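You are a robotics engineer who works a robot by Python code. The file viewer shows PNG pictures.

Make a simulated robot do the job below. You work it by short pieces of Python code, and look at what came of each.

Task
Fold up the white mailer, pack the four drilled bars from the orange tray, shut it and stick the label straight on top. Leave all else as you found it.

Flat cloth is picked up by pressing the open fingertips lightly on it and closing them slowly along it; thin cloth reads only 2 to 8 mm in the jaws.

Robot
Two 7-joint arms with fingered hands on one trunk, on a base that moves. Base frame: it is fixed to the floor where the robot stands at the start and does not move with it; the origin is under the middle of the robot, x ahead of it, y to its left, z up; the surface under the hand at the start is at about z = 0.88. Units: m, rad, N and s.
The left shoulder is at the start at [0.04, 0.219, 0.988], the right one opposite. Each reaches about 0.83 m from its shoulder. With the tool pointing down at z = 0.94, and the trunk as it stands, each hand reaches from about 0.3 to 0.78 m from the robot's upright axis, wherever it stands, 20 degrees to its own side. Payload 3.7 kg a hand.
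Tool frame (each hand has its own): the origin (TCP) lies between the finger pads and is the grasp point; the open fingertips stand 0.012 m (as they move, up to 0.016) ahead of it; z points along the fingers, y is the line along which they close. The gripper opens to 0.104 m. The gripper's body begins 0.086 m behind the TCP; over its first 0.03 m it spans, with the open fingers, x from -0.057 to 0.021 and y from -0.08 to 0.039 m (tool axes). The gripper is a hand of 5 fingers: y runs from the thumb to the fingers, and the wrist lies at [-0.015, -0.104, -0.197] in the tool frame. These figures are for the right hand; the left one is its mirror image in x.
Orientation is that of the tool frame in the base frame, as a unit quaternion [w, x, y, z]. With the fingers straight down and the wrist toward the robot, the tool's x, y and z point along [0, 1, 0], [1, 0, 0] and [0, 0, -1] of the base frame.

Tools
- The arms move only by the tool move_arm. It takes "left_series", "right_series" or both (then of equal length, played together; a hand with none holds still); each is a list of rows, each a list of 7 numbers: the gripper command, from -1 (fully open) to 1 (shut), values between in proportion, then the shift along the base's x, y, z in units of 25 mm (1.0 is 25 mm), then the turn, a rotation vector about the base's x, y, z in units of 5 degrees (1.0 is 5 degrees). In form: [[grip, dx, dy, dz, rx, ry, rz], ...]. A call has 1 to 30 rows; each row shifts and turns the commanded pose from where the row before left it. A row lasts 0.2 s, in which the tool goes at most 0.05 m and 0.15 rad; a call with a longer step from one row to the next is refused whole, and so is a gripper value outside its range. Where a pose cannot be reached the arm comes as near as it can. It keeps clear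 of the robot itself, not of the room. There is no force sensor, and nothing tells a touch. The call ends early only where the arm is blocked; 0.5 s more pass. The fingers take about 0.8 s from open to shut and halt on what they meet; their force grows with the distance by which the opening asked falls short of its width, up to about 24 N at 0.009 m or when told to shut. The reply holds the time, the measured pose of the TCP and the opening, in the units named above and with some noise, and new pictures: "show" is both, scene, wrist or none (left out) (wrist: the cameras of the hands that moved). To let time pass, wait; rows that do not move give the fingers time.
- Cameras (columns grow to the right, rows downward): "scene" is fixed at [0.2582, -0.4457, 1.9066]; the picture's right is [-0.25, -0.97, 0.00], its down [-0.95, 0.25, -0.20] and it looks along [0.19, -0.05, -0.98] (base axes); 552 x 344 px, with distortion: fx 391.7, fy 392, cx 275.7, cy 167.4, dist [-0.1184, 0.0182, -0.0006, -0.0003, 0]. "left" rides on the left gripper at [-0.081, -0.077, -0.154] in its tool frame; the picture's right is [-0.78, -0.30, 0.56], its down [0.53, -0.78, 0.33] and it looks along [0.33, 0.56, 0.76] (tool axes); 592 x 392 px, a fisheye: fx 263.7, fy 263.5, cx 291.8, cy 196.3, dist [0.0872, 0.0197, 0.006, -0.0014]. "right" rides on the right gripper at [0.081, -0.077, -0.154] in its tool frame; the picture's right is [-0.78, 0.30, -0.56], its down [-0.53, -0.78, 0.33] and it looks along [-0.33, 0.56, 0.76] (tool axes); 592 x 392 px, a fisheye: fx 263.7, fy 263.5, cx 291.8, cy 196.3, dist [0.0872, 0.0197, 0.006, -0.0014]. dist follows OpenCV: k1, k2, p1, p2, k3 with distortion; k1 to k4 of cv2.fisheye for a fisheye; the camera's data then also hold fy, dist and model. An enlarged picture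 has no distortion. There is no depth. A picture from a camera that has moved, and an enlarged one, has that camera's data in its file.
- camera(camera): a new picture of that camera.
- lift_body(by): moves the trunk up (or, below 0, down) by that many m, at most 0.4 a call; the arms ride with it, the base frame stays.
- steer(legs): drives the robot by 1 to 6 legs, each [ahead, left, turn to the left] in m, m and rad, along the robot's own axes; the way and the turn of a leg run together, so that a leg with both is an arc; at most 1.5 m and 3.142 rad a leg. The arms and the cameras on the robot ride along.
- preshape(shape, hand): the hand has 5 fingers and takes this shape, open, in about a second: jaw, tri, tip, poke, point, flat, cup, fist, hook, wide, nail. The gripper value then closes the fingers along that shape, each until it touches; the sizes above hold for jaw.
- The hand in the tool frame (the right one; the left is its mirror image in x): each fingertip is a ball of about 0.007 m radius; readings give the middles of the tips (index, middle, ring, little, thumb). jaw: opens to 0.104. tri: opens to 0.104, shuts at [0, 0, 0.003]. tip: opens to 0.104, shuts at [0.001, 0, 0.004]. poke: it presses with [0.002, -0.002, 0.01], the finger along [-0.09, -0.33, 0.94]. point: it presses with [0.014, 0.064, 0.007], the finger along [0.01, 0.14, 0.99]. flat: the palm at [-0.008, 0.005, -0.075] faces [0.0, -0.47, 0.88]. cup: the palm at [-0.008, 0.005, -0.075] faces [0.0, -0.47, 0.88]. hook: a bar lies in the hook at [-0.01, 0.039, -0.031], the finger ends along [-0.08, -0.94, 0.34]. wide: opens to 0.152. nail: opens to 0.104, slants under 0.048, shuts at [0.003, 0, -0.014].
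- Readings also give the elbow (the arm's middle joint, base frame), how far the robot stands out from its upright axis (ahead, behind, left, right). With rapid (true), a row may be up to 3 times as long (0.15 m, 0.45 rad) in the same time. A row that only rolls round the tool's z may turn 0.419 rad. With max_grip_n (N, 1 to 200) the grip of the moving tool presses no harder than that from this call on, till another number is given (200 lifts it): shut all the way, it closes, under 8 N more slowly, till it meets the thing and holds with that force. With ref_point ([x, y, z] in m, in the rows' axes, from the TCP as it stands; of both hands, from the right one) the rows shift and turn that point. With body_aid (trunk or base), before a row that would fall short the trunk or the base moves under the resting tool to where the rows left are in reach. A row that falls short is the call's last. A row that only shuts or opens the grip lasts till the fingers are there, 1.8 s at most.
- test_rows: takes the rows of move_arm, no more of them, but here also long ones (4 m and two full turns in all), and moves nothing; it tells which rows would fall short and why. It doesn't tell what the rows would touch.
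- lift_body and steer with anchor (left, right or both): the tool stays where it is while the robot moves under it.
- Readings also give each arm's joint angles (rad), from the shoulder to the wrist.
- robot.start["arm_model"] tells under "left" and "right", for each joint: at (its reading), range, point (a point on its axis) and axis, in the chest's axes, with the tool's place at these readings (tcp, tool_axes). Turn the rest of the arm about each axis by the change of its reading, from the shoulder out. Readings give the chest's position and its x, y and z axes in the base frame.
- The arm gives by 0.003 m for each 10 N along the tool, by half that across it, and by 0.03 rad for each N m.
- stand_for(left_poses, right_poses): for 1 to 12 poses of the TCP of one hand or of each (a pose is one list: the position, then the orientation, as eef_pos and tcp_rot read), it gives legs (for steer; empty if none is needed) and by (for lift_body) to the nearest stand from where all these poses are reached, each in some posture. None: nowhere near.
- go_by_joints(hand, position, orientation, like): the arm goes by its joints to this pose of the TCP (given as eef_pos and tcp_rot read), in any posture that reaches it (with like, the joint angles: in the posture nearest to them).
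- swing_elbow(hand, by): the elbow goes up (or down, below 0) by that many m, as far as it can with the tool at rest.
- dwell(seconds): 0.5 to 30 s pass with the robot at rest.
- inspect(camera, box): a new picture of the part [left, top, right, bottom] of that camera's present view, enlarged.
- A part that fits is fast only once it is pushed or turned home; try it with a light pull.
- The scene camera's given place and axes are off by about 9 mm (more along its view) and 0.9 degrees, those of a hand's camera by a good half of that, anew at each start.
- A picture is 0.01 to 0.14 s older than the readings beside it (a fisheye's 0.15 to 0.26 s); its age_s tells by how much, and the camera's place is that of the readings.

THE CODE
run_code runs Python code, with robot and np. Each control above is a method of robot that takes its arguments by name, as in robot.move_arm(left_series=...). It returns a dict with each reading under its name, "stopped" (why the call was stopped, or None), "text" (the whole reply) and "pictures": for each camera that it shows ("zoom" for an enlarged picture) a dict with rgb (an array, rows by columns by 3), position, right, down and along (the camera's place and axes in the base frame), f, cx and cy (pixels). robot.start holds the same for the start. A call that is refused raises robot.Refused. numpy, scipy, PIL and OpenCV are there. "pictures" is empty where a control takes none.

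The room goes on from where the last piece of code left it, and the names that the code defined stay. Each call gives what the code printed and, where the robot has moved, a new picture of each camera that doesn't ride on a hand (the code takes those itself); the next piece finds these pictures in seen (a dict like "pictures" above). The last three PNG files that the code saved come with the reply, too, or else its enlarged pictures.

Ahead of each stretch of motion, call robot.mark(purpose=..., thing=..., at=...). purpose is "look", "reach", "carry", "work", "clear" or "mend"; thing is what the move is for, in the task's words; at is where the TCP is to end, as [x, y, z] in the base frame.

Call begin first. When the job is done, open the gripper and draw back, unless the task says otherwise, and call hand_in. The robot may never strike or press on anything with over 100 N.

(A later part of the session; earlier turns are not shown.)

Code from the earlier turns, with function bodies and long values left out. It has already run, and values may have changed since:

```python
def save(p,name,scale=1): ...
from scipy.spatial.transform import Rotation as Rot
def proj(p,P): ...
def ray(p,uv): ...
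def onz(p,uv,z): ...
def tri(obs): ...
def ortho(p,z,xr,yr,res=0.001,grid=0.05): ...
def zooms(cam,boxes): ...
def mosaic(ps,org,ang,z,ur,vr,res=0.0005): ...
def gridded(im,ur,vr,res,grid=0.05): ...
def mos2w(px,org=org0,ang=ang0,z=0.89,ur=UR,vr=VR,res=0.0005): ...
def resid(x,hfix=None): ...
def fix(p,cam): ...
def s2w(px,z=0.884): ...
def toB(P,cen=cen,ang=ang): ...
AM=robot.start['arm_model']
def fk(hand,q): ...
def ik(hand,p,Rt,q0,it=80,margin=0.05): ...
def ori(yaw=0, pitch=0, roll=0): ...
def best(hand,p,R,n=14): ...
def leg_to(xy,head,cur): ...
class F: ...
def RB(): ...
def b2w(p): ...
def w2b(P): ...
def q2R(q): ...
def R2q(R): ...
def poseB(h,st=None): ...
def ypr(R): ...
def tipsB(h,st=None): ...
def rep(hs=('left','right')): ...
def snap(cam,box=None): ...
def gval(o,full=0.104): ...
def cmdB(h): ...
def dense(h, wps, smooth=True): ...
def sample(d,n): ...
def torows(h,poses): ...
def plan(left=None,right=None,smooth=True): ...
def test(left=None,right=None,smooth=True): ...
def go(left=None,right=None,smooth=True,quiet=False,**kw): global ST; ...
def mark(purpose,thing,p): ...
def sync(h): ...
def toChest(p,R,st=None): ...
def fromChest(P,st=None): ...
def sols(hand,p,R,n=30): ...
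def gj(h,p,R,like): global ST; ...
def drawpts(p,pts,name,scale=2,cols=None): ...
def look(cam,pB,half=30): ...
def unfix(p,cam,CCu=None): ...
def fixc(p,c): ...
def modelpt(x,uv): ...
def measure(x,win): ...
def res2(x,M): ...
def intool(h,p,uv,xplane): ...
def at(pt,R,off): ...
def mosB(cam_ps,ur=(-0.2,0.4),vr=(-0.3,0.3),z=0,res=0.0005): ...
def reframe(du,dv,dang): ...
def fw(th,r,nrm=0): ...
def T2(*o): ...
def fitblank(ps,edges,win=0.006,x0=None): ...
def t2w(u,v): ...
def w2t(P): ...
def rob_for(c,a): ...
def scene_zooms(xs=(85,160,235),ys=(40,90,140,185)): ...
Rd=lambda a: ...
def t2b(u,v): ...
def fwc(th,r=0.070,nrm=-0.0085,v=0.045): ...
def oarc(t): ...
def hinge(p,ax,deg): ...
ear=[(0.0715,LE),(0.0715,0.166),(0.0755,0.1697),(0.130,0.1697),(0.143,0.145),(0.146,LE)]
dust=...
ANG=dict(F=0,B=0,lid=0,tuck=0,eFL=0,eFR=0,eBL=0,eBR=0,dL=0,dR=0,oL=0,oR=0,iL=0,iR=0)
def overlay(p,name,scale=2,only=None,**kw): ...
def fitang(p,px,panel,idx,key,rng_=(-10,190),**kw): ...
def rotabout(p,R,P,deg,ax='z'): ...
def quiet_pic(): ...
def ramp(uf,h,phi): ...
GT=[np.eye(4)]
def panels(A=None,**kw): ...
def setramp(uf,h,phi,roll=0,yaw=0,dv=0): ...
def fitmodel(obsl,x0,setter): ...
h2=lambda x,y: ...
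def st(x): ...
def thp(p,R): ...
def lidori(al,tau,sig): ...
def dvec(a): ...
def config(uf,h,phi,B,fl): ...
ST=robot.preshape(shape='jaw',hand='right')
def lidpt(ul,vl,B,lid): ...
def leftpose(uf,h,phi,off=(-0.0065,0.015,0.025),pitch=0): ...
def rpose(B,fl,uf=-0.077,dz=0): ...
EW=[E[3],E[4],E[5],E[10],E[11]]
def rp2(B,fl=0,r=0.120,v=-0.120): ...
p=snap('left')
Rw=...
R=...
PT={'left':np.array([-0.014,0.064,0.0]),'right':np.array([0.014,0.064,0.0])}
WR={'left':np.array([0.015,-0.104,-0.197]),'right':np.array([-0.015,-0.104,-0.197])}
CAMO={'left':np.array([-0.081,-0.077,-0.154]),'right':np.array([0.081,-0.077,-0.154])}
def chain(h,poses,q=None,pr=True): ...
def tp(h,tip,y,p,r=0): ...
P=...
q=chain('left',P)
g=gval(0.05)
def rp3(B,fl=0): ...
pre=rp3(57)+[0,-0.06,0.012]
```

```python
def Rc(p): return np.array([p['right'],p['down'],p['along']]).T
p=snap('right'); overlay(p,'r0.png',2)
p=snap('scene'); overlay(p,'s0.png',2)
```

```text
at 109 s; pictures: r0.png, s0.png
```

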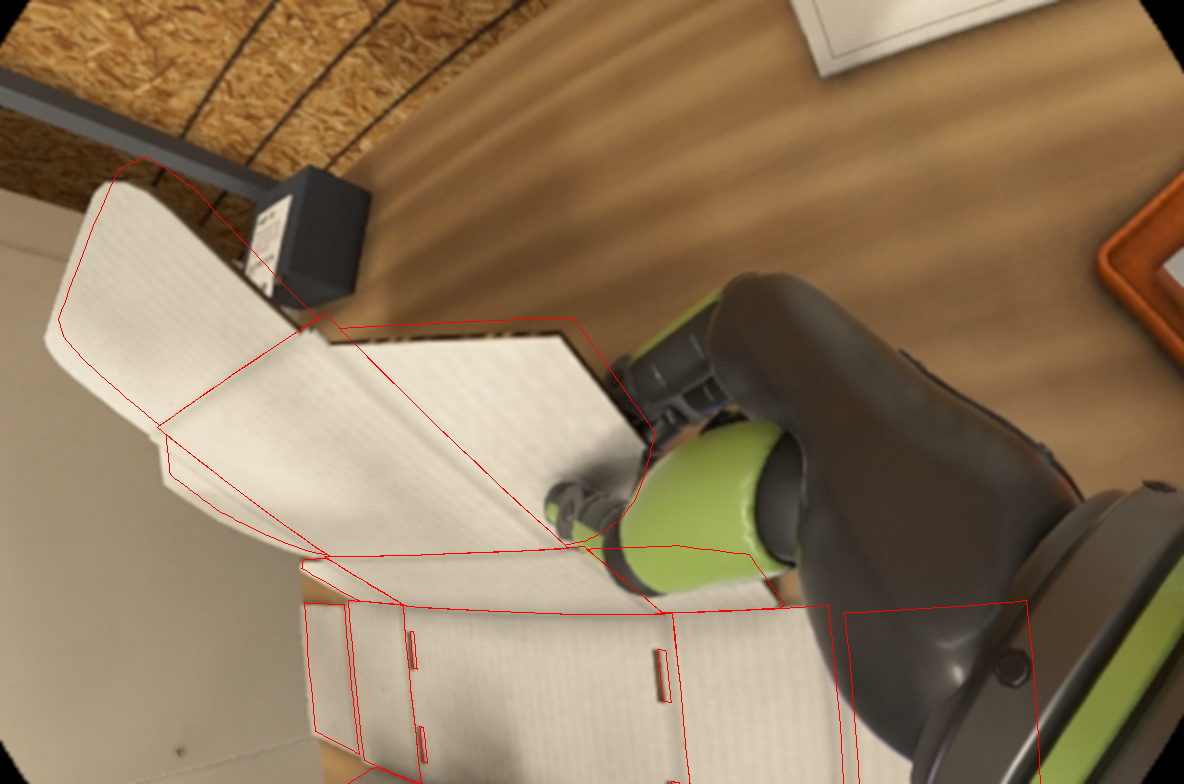

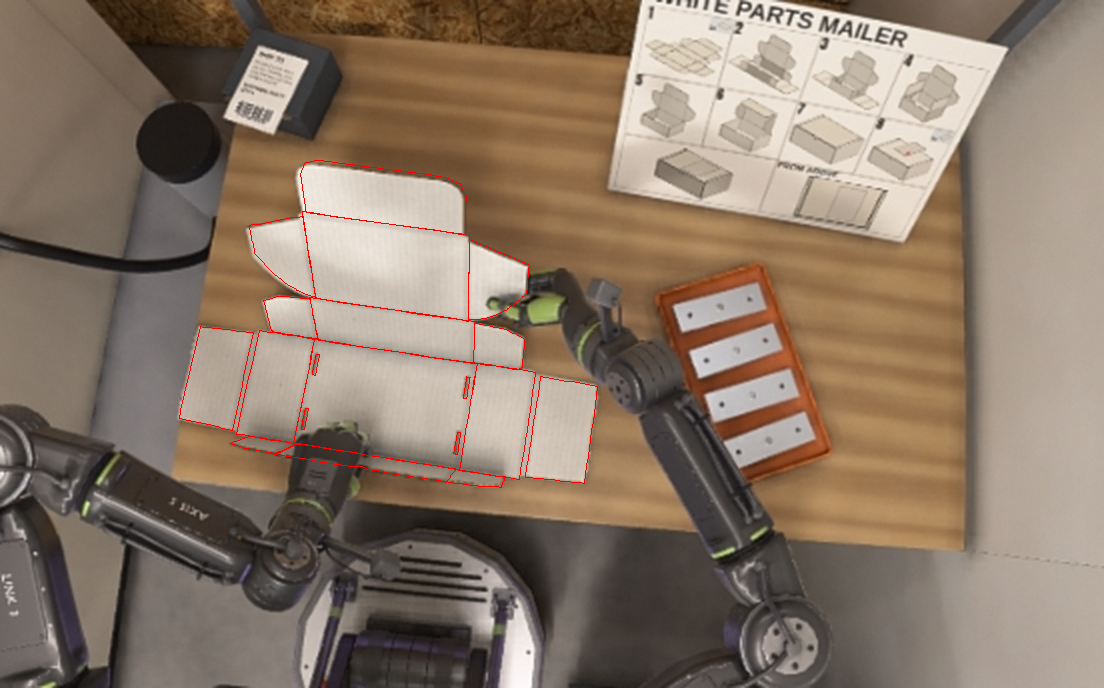

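```python
g=gval(0.045)
mark('work','back wall of the white mailer',rp3(118))
Lw=[(None,None,g,-2),((-0.08,0.016,0.10),ori(0,6),g,-3),((-0.06,0.15,0.125),ori(-28,8),g,-4),((0.0,0.29,0.10),ori(-55,8),g,-4)]
Rw=[(rp3(70),lidori(69,6,21.5),1,-4),(rp3(82),lidori(81,5,23),1,-4),(rp3(95),lidori(93,3,25),1,-5)]
r=test(Lw,Rw)
if 'every row' in r['text']:
    go(Lw,Rw,show='none')
    go(None,[(rp3(107),lidori(103,0,27),1),(rp3(118),lidori(112,-2,28),1)],show='none')
p=snap('right'); overlay(p,'r0.png',2,B=118,lid=0,F=73)
p=snap('left'); overlay(p,'l0.png',2,B=118,lid=0,F=73)
p=snap('scene'); overlay(p,'s0.png',2,B=118,lid=0,F=73)
```

```text
13 rows: every row is in reach
left fingertips at the last pose, as now bent (base frame): [[0.532, -0.015, 0.98], [0.547, -0.012, 0.98], [0.563, -0.008, 0.984], [0.577, -0.002, 0.995], [0.533, -0.001, 0.98]]
right fingertips at the last pose, as now bent (base frame): [[0.43, -0.412, 1.009], [0.429, -0.419, 0.993], [0.42, -0.427, 0.979], [0.415, -0.444, 0.97], [0.418, -0.411, 1.003]]
13 rows, t 112.5
left tcpB [0.0013 0.2888 0.1009] ypr [-55.2   8.1   0.1] err [ 0.0013 -0.0012  0.0009] gap 0.0439 q [ 1.76  1.27 -1.61  1.75  2.08 -1.02 -0.63] elb [-0.34  0.51  0.24]
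   index [0.0125 0.2604 0.1011] mid [0.0274 0.2708 0.101 ] thumb [-0.0174  0.3135  0.0932]
right tcpB [ 0.0574 -0.1303  0.1207] ypr [ 6.7  9.9 65. ] err [ 0.0005  0.0017 -0.0007] gap 0.0002 q [ 1.48  1.24 -1.62  2.04  1.28 -0.19  1.46] elb [-0.27 -0.52  0.21]
   index [ 0.0629 -0.1238  0.1254] mid [ 0.0635 -0.1326  0.1088] thumb [ 0.0503 -0.1276  0.12  ]
3 rows, t 113.6
right tcpB [ 0.009  -0.1308  0.1145] ypr [36.8 40.4 55. ] err [-0.0015  0.0012  0.0077] gap 0.0002 q [ 0.86  1.32 -1.06  2.2   0.52 -0.1   1.79] elb [-0.31 -0.53  0.17]
   index [ 0.0124 -0.1237  0.1201] mid [ 0.0175 -0.1313  0.1064] thumb [ 0.0023 -0.1287  0.1115]
at 114 s; pictures: scene, r0.png, l0.png, s0.png
```

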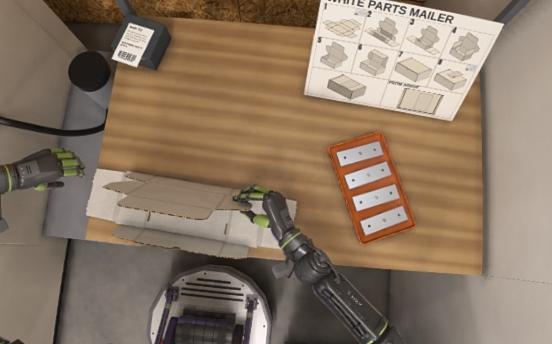

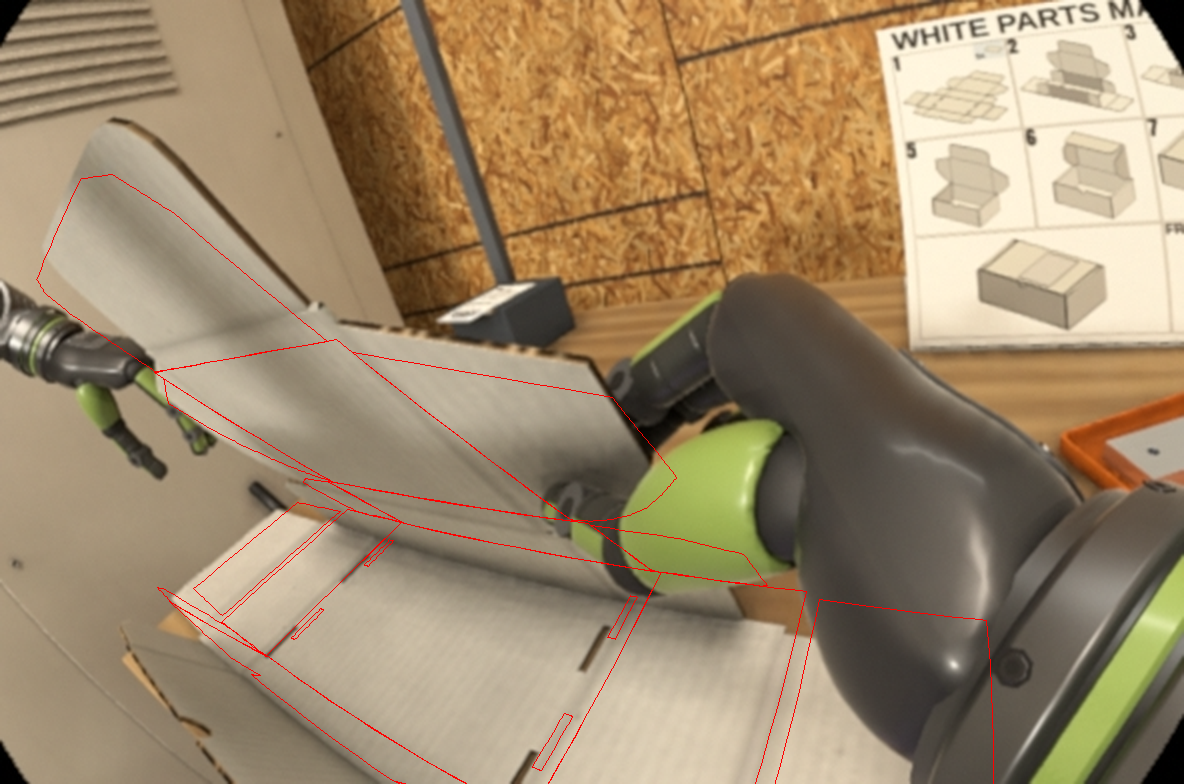

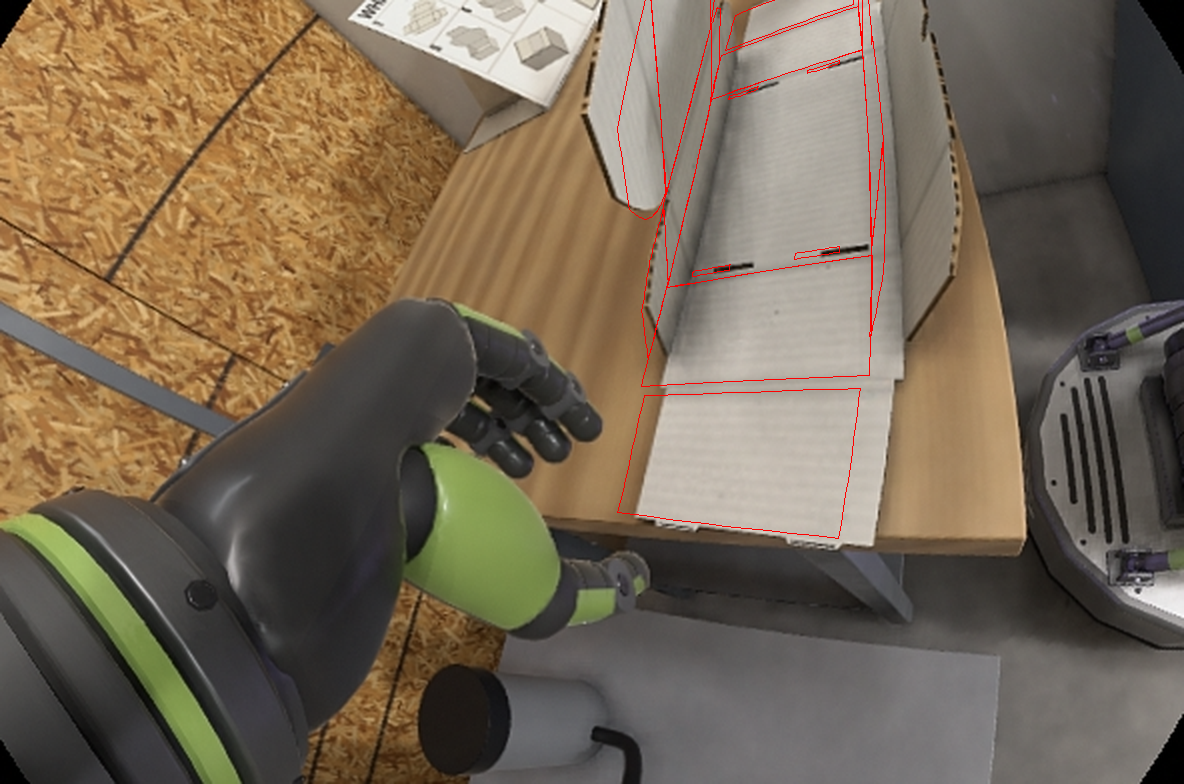

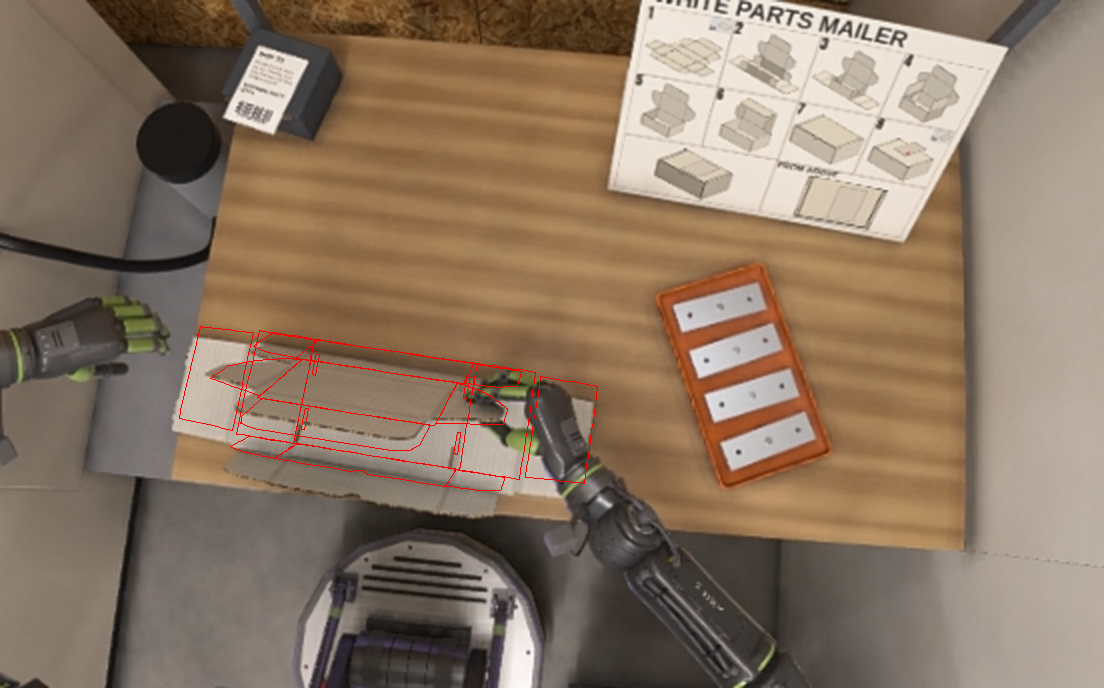

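```python
pl=snap('left');pr=snap('right');ps=snap('scene')
ob=[(pl,h2(874,545),'iL',1,1),(pl,h2(638,516),'iL',2,1),(pl,h2(903,378),'oL',1,1),(pl,h2(953,272),'eFL',3,1),(pl,h2(908,340),'eFL',2,1),(pl,h2(646,305),'eBL',3,1),(pl,h2(667,353),'eBL',2,1),(pl,h2(612,195),'dL',6,1),(pl,h2(583,113),'dL',7,1),
(pr,h2(589,358),'dR',7,1),(pr,h2(335,323),'dR',8,1),(pr,h2(783,626),'oR',2,1),(pr,h2(740,616),'eBR',2,1),(ps,h2(173,431),'iL',1,1),(ps,h2(194,337),'iL',2,1)]
def planar(du,dv,yaw):
    T=np.eye(4);T[:3,:3]=Rot.from_euler('z',yaw,degrees=True).as_matrix();T[:2,3]=du,dv;GT[0]=T
def st1(x): planar(*x[:3]);return dict(F=x[3],B=x[4],lid=x[5],dR=x[6])
s=fitmodel(ob,[-0.02,0,0,60,108,0,0],st1);print(s.x.round(4),s.fun.round(1))
kw=st1(s.x)
overlay(pl,'l0.png',2,**kw);overlay(pr,'r0.png',2,**kw);overlay(ps,'s0.png',2,**kw)
```

```text
[ -0.0206   0.003   -0.8577  63.3509 104.8693   9.4651  -0.7169] [ 0.   2.5  1.3  1.6  0.8  1.6 -0.6  2.7  0.3  1.5 -1.   1.4  1.1  2.2  0.9  3.8  3.9  2.7  0.7  0.2  0.9 -2.7  5.1  1.7  6.3  1.6  0.3 -0.3  0.9  0.7]
at 114 s; pictures: l0.png, r0.png, s0.png
```

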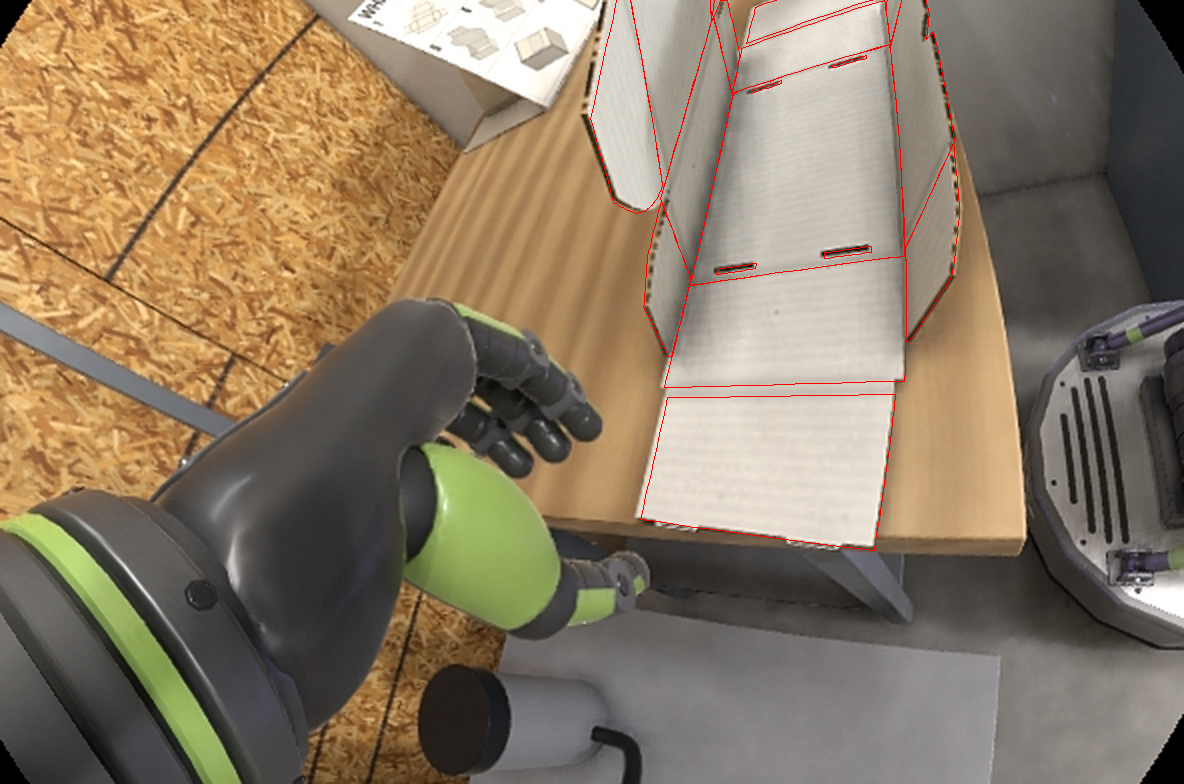

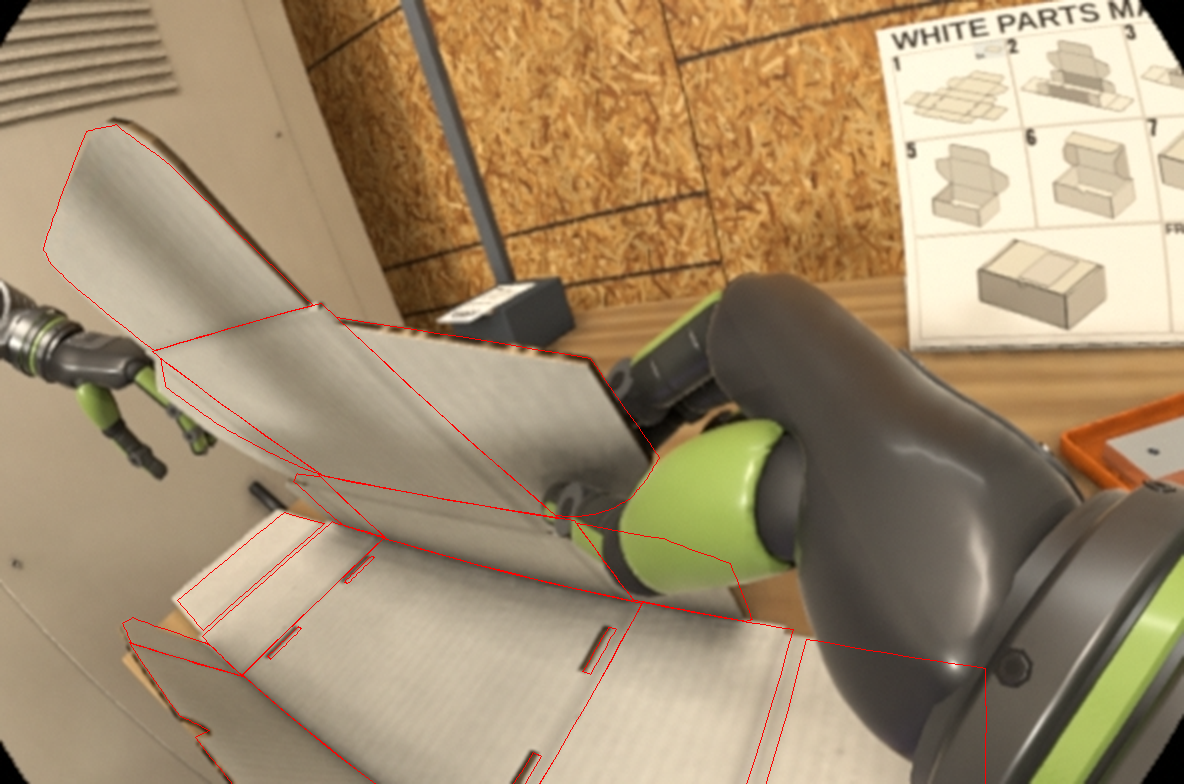

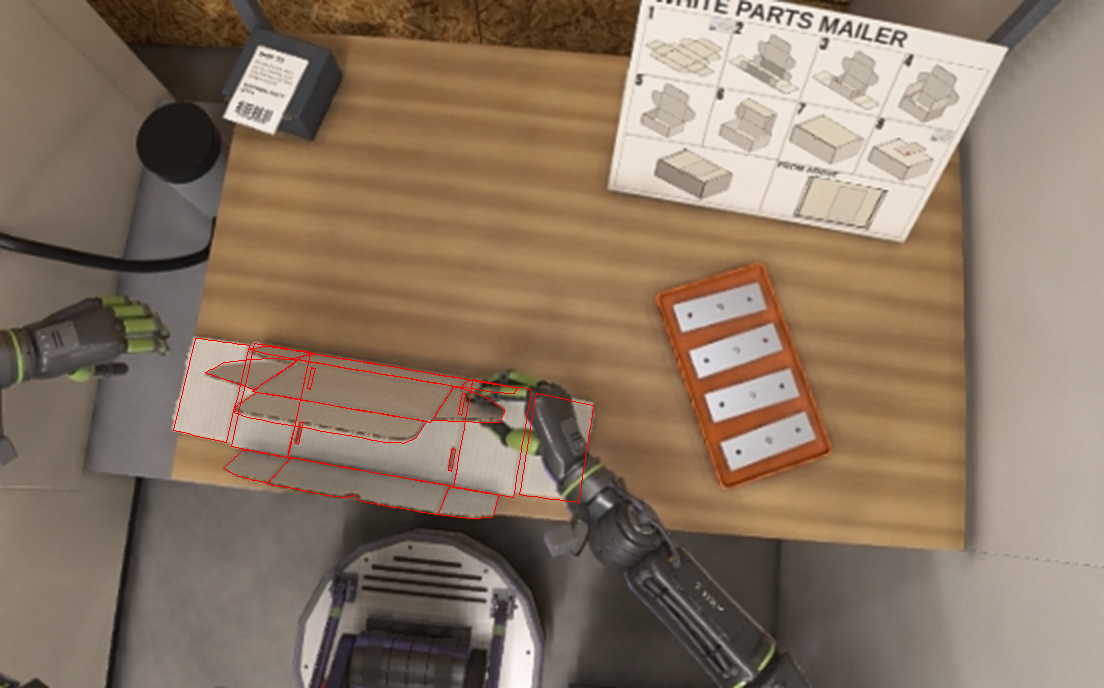

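```python
reframe(-0.0206,0.003,-0.86);GT[0]=np.eye(4);ANG.update(F=63,B=105,lid=9)
print(poseB('right')[0],cmdB('right')[0])
def rp3(B,fl=0): return rp2(B,fl,r=0.1205,v=-0.134)
Rw=[(rp3(116),lidori(112,-2,28),1,-1.5),(rp3(128),lidori(120,-4,29),1,-1.5),(rp3(140),lidori(128,-6,31),1,-2),(rp3(147),lidori(133,-8,32),1,-2)]
r=test(None,Rw+[(rp3(155),lidori(138,-10,34),1)])
q=chain('right',[(w[0],w[1]) for w in Rw]+[(rp3(155),lidori(138,-10,34))])
if 'every row' in r['text']:
    mark('work','back wall of the white mailer',rp3(147))
    go(None,Rw,show='none')
    pl=snap('left');pr=snap('right');ps=snap('scene');kw=dict(B=147,lid=0)
    overlay(pl,'l0.png',2,**kw);overlay(pr,'r0.png',2,**kw);overlay(ps,'s0.png',2,**kw)
```

```text
[ 0.0316 -0.1334  0.1145] [ 0.0331 -0.1345  0.1068]
8 rows: every row is in reach
right fingertips at the last pose, as now bent (base frame): [[0.317, -0.36, 0.937], [0.323, -0.373, 0.928], [0.323, -0.388, 0.917], [0.322, -0.408, 0.915], [0.309, -0.364, 0.927]]
[ 0.015 -0.134  0.107] [ 0.66  1.34 -0.9   2.26  0.42 -0.14  1.86] e 0.0001 m 0.26 wr [-0.11 -0.32  0.15] elb [-0.3  -0.54  0.17] cam [-0.11 -0.23  0.22]
[-0.006 -0.134  0.094] [ 0.24  1.3  -0.53  2.3   0.12 -0.1   1.94] e 0.0000 m 0.21 wr [-0.13 -0.32  0.12] elb [-0.32 -0.54  0.14] cam [-0.14 -0.23  0.19]
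[-0.024 -0.134  0.076] [-0.05  1.21 -0.31  2.33 -0.06 -0.06  1.87] e 0.0000 m 0.18 wr [-0.15 -0.32  0.1 ] elb [-0.35 -0.53  0.11] cam [-0.17 -0.23  0.16]
[-0.033 -0.134  0.064] [-0.15  1.16 -0.25  2.33 -0.14 -0.02  1.81] e 0.0000 m 0.19 wr [-0.15 -0.32  0.08] elb [-0.36 -0.53  0.1 ] cam [-0.18 -0.23  0.14]
[-0.041 -0.134  0.049] [-0.24  1.11 -0.21  2.33 -0.22  0.01  1.74] e 0.0000 m 0.18 wr [-0.17 -0.32  0.07] elb [-0.38 -0.52  0.08] cam [-0.19 -0.23  0.12]
7 rows, t 115.4
right tcpB [-0.0319 -0.1311  0.0719] ypr [48.7 54.4 38. ] err [0.0007 0.0029 0.0079] gap 0.0002 q [-0.14  1.14 -0.24  2.34 -0.1  -0.02  1.76] elb [-0.36 -0.53  0.09]
   index [-0.0331 -0.1245  0.0767] mid [-0.017  -0.1308  0.0687] thumb [-0.0367 -0.1308  0.065 ]
at 115 s; pictures: scene, l0.png, r0.png, s0.png
```

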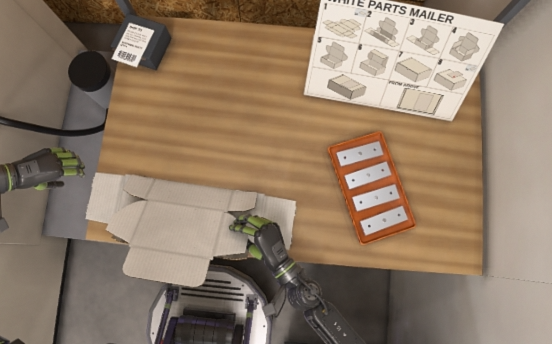

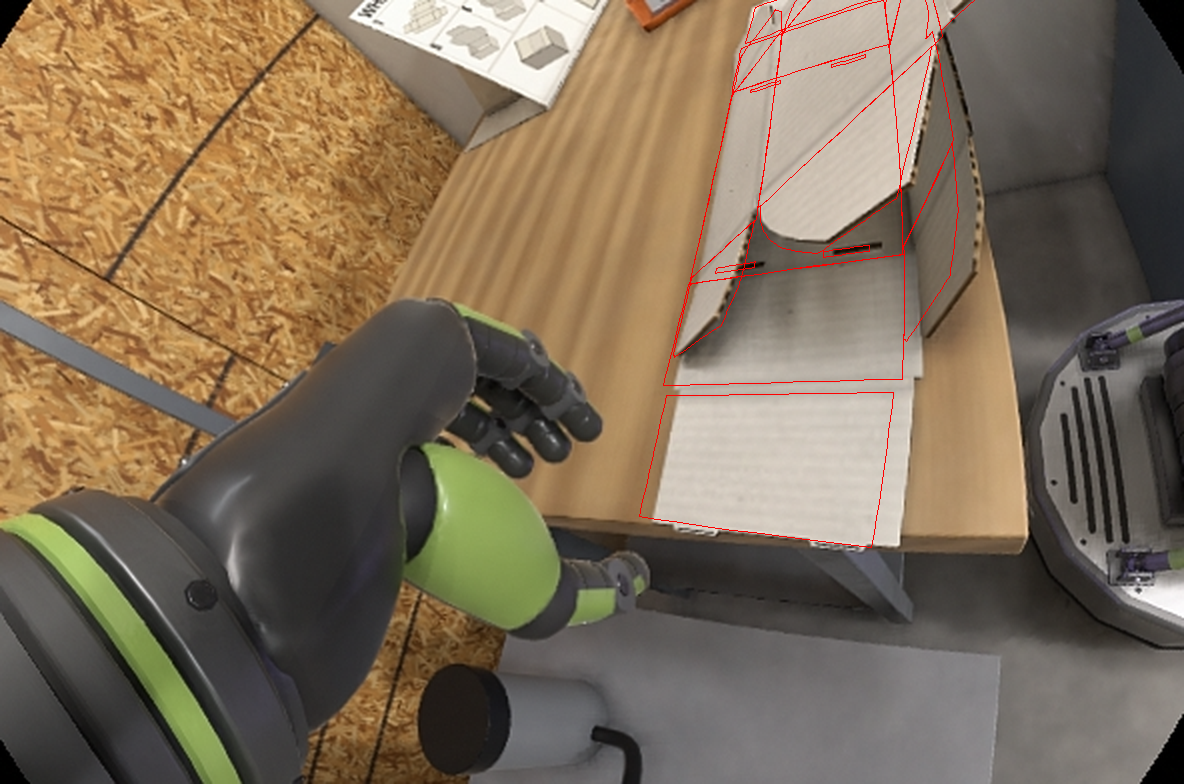

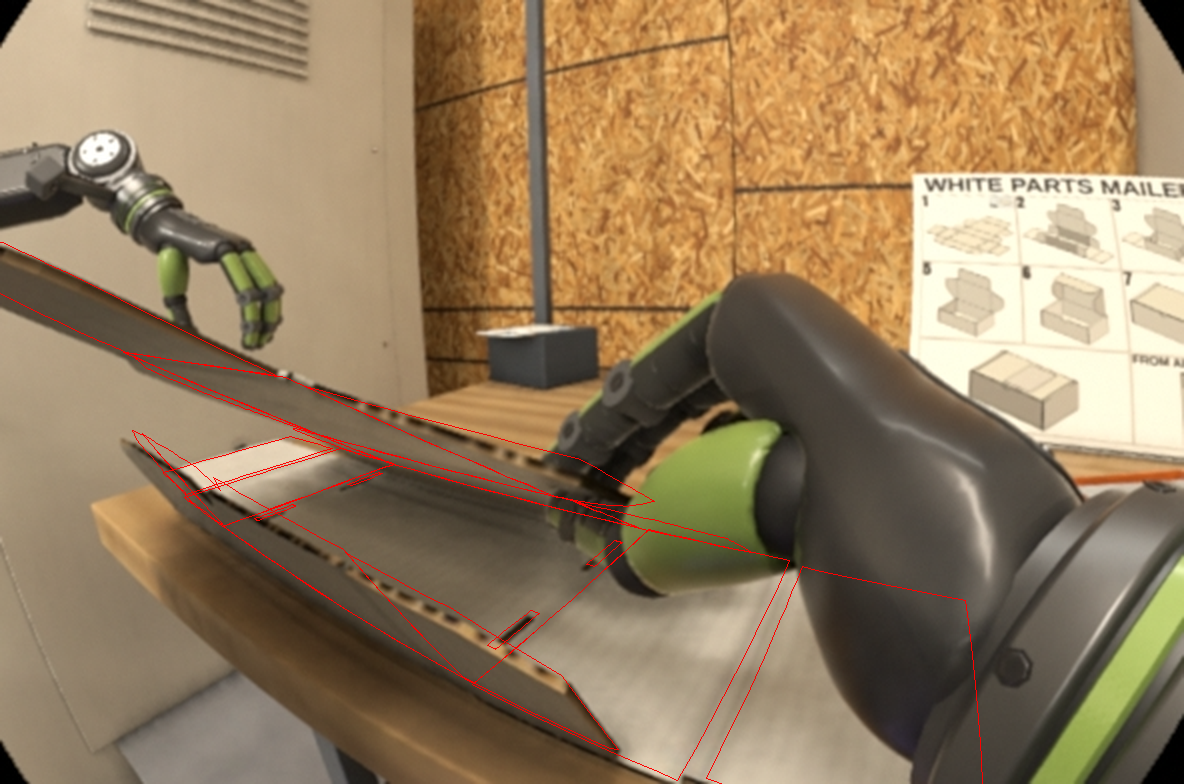

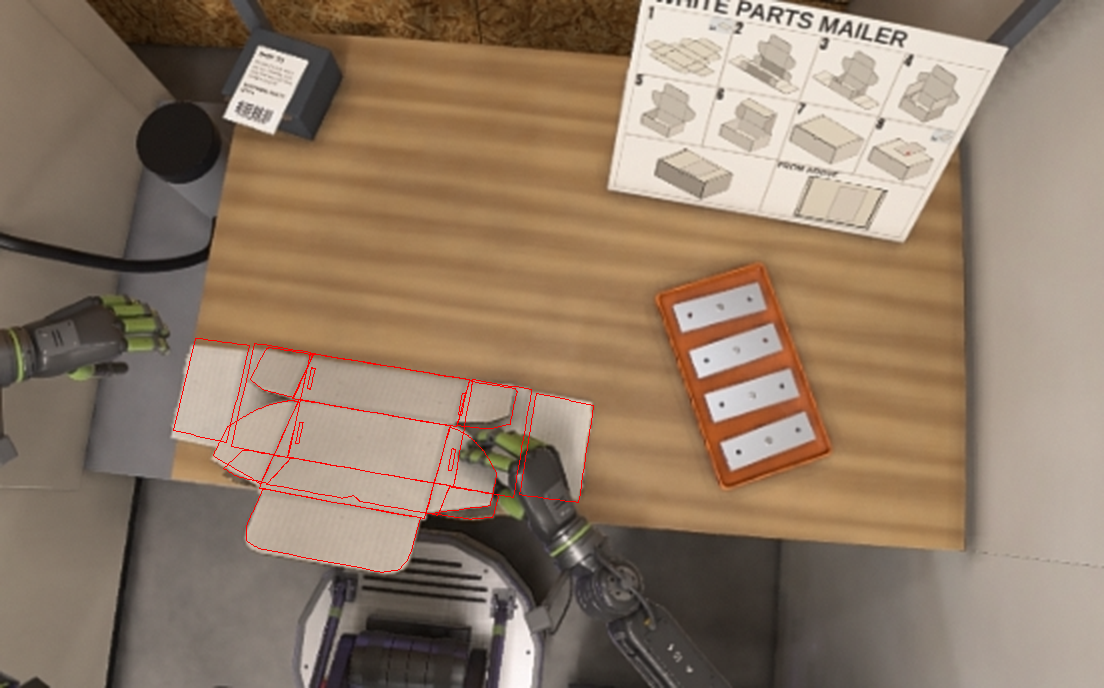

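```python
Rw=[(rp3(159)+[0.002,0,0],lidori(138,-10,35),1,-3),(None,None,1,-5)]
r=test(None,Rw)
if 'every row' in r['text']:
    mark('work','back wall of the white mailer',rp3(159))
    go(None,Rw,show='none')
    pl=snap('left');pr=snap('right');ps=snap('scene');kw=dict(B=154,lid=4)
    overlay(pl,'l0.png',2,**kw);overlay(pr,'r0.png',2,**kw);overlay(ps,'s0.png',2,**kw)
```

```text
8 rows: every row is in reach
right fingertips at the last pose, as now bent (base frame): [[0.315, -0.359, 0.928], [0.326, -0.374, 0.921], [0.321, -0.388, 0.909], [0.321, -0.408, 0.908], [0.308, -0.364, 0.918]]
8 rows, t 118.6
right tcpB [-0.0435 -0.1319  0.052 ] ypr [48.7 56.1 32.3] err [-0.0018  0.0021  0.0107] gap 0.0016 q [-0.27  1.05 -0.18  2.34 -0.2   0.01  1.66] elb [-0.38 -0.52  0.07]
   index [-0.0405 -0.1239  0.0578] mid [-0.0256 -0.133   0.0525] thumb [-0.0456 -0.133   0.0463]
at 119 s; pictures: scene, l0.png, r0.png, s0.png
```

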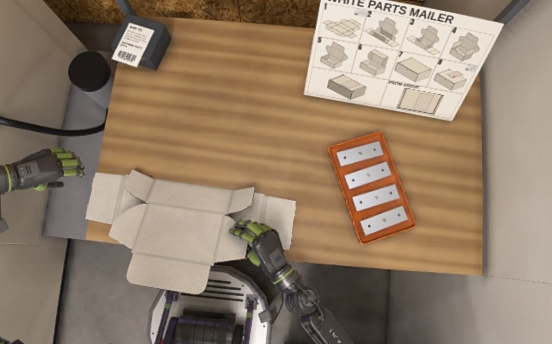

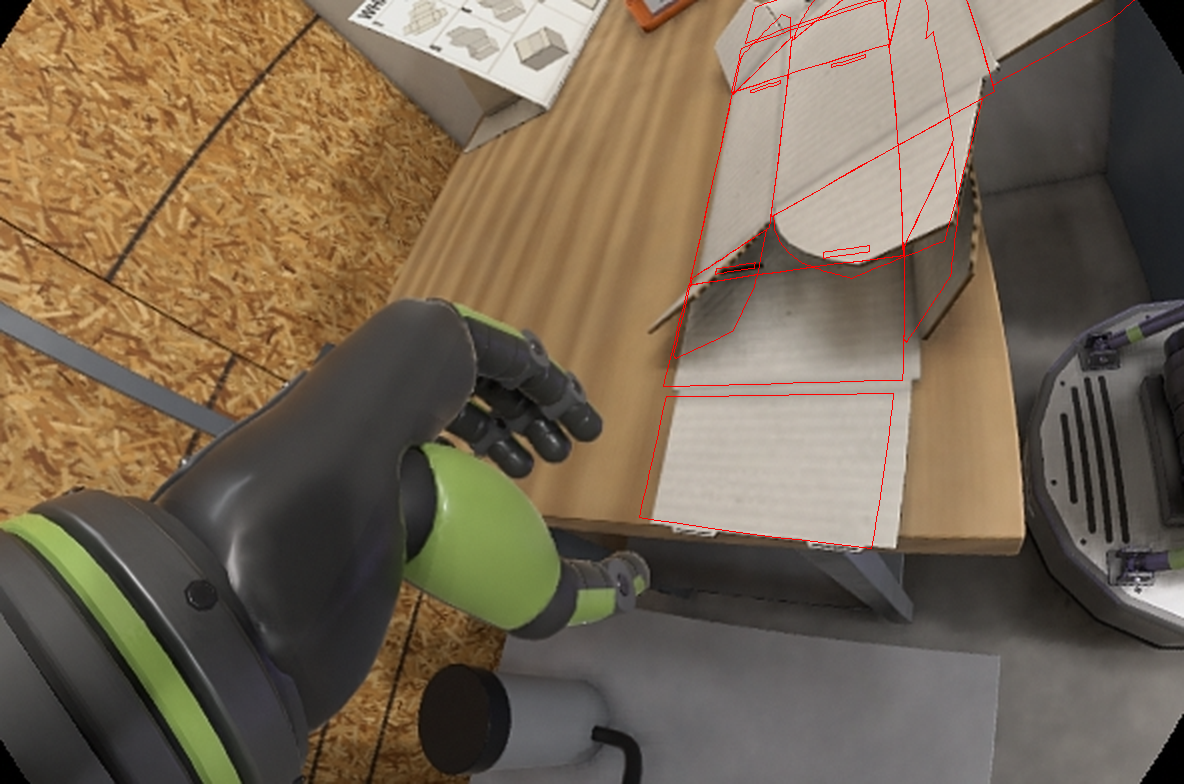

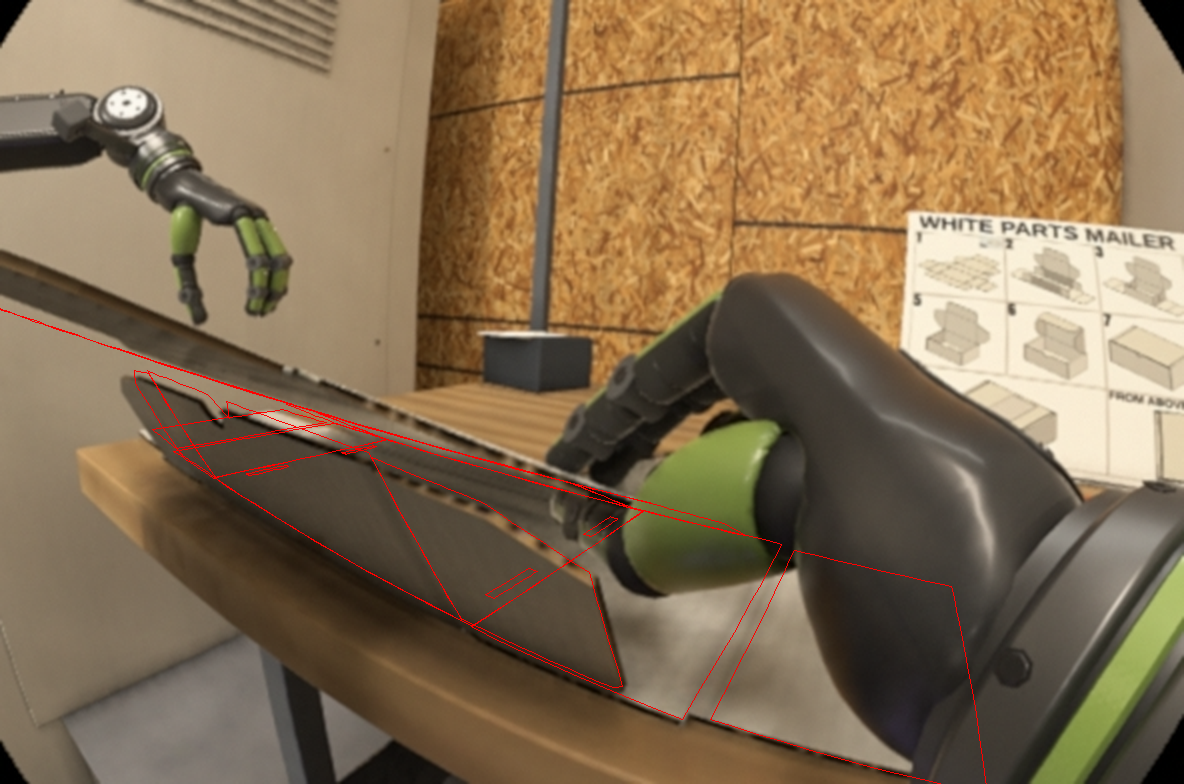

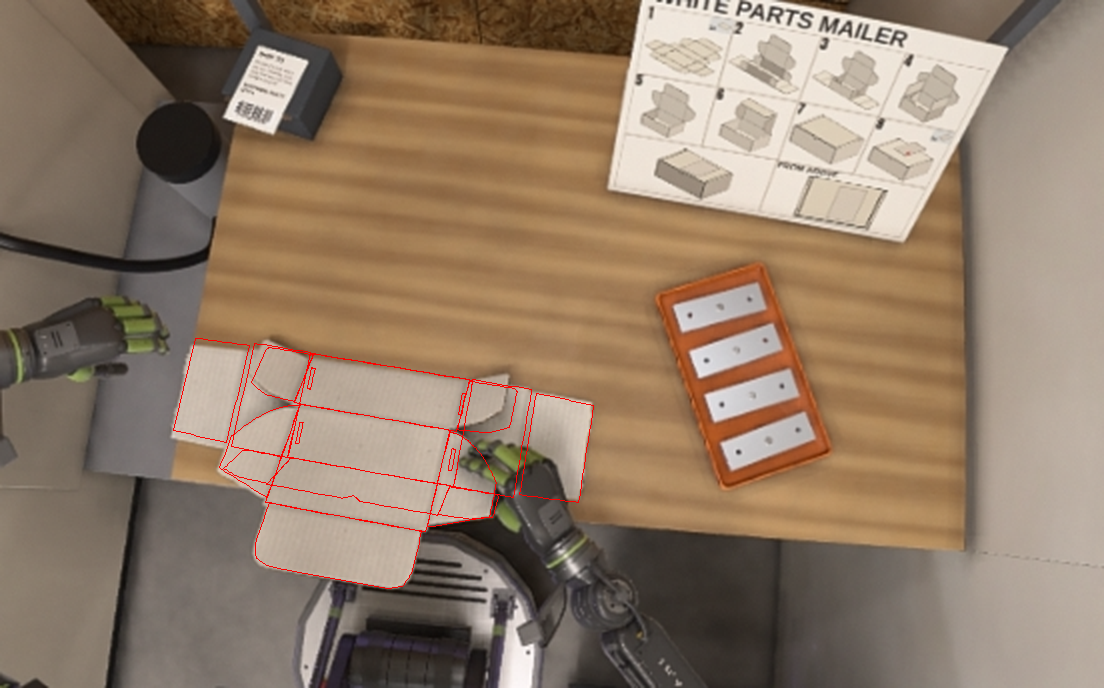

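```python
o=np.array([0.03,0.02,0])
Rw=[(rp3(142)+[-0.004,0,-0.004],lidori(128,-6,31),1,-2),(rp3(120)+0.15*o+[0,0,-0.003],lidori(114,-2,28),1,-2),(rp3(100)+0.6*o+[0,0,0.001],lidori(98,2,26),1,-2),(rp3(82)+o+[0,0,0.002],lidori(83,5,23),1,-3)]
r=test(None,Rw)
if 'every row' in r['text']:
    mark('work','back wall of the white mailer',Rw[-1][0])
    go(None,Rw,show='none')
    planar(0.03,0.02,0)
    pl=snap('left');pr=snap('right');ps=snap('scene');kw=dict(B=82,lid=0)
    overlay(pl,'l0.png',2,**kw);overlay(pr,'r0.png',2,**kw);overlay(ps,'s0.png',2,**kw)
```

```text
9 rows: every row is in reach
right fingertips at the last pose, as now bent (base frame): [[0.473, -0.409, 1.007], [0.474, -0.417, 0.99], [0.456, -0.42, 0.98], [0.449, -0.436, 0.97], [0.458, -0.408, 1.003]]
9 rows, t 123.2
right tcpB [ 0.115  -0.113   0.1226] ypr [-15.7 -12.4  65.7] err [0.0007 0.001  0.001 ] gap 0.0 q [ 1.21  1.08 -1.21  1.91  1.35 -0.47  1.46] elb [-0.2  -0.5   0.18]
   index [ 0.1221 -0.1055  0.1278] mid [ 0.1222 -0.1134  0.1101] thumb [ 0.1113 -0.1119  0.1229]
at 123 s; pictures: scene, l0.png, r0.png, s0.png
```

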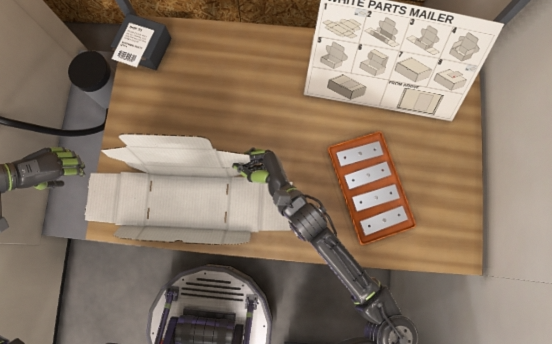

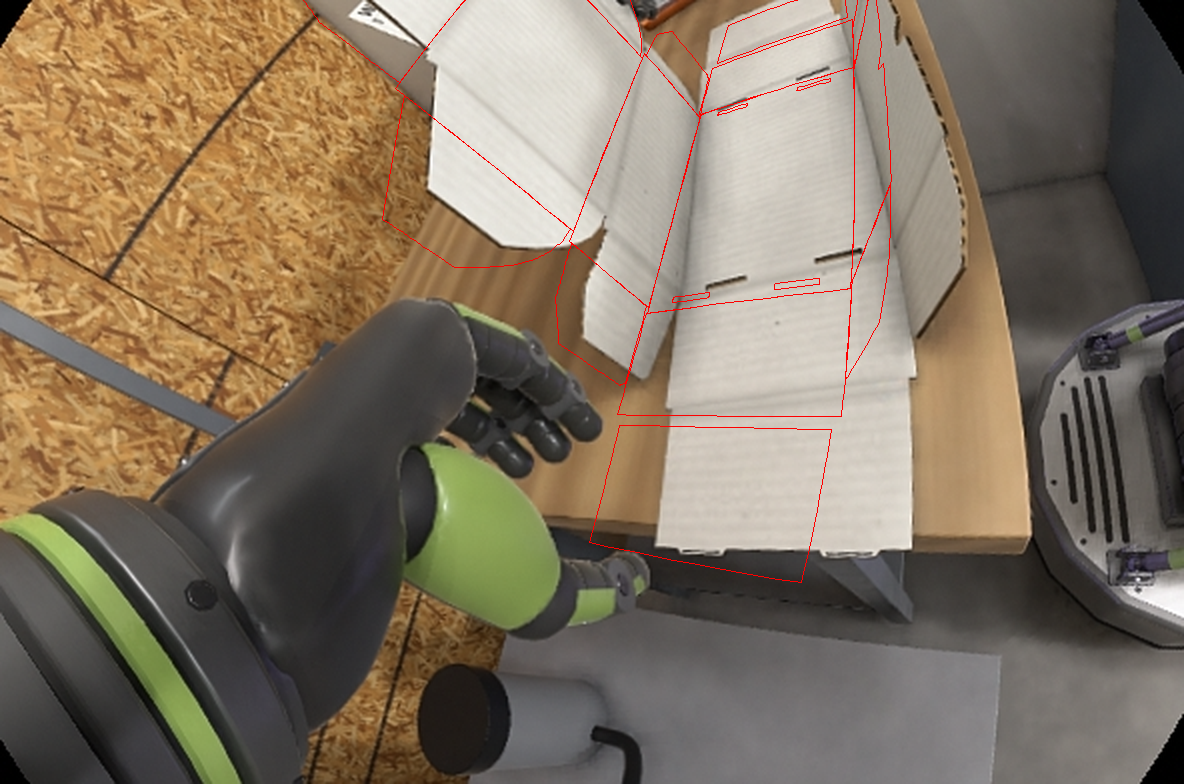

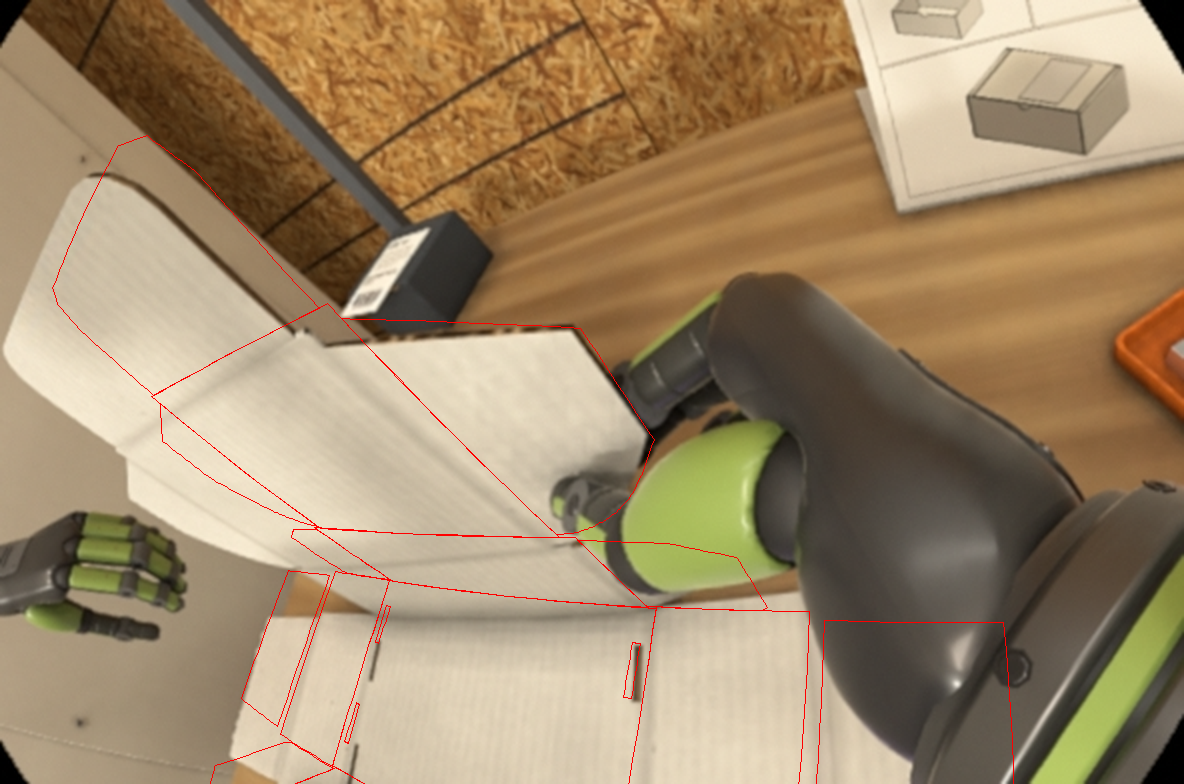

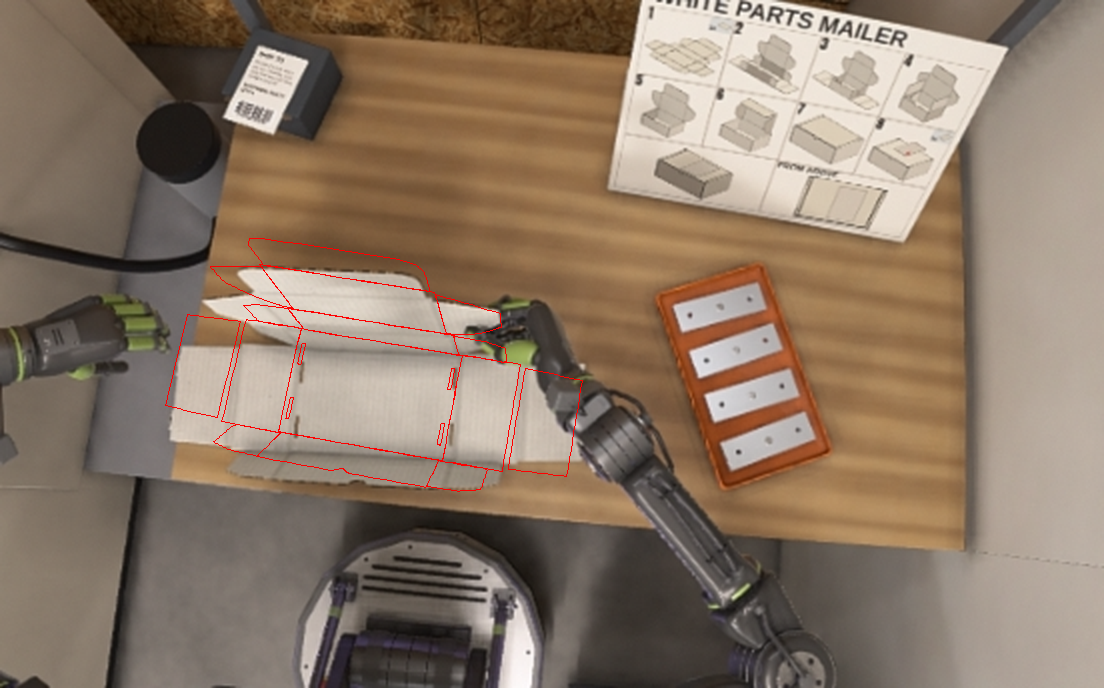

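```python
g=gval(0.06)
Rw=[(None,None,g,-3),((0.10,-0.195,0.14),lidori(83,5,28),g,0.03),((0.02,-0.2,0.17),ori(0,0,38),g)]
r=test(None,Rw)
if 'every row' in r['text']:
    mark('clear','lid of the white mailer',Rw[-1][0])
    go(None,Rw,show='none')
    GT[0]=np.eye(4)
    SZ=scene_zooms(xs=(75,150,225),ys=(150,195))
    x=fitblank(SZ,EW,0.008,[0.018,0.012,np.radians(6.5)])
    planar(x[0],x[1],np.degrees(x[2]))
    pl=snap('left');pr=snap('right');ps=snap('scene');kw=dict(B=76,lid=0,eBL=-15,eBR=-15)
    overlay(pl,'l0.png',2,**kw);overlay(pr,'r0.png',2,**kw);overlay(ps,'s0.png',2,**kw)
```

```text
10 rows: every row is in reach
right fingertips at the last pose, as now bent (base frame): [[0.351, -0.446, 1.054], [0.347, -0.46, 1.042], [0.334, -0.471, 1.036], [0.327, -0.49, 1.036], [0.338, -0.45, 1.051]]
10 rows, t 127.1
right tcpB [ 0.0204 -0.1981  0.1709] ypr [-0.2  0.3 37.8] err [0.0004 0.0019 0.0009] gap 0.0588 q [ 1.42  1.35 -1.07  2.17  1.52 -1.01  1.18] elb [-0.27 -0.54  0.23]
   index [ 0.0574 -0.1909  0.1723] mid [ 0.0567 -0.204   0.1614] thumb [-0.0182 -0.1956  0.1689]
fit n 52 du dv [0.0199 0.0104] deg 6.981829682298315 med 0.18493365396354078
at 127 s; pictures: scene, l0.png, r0.png, s0.png
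```

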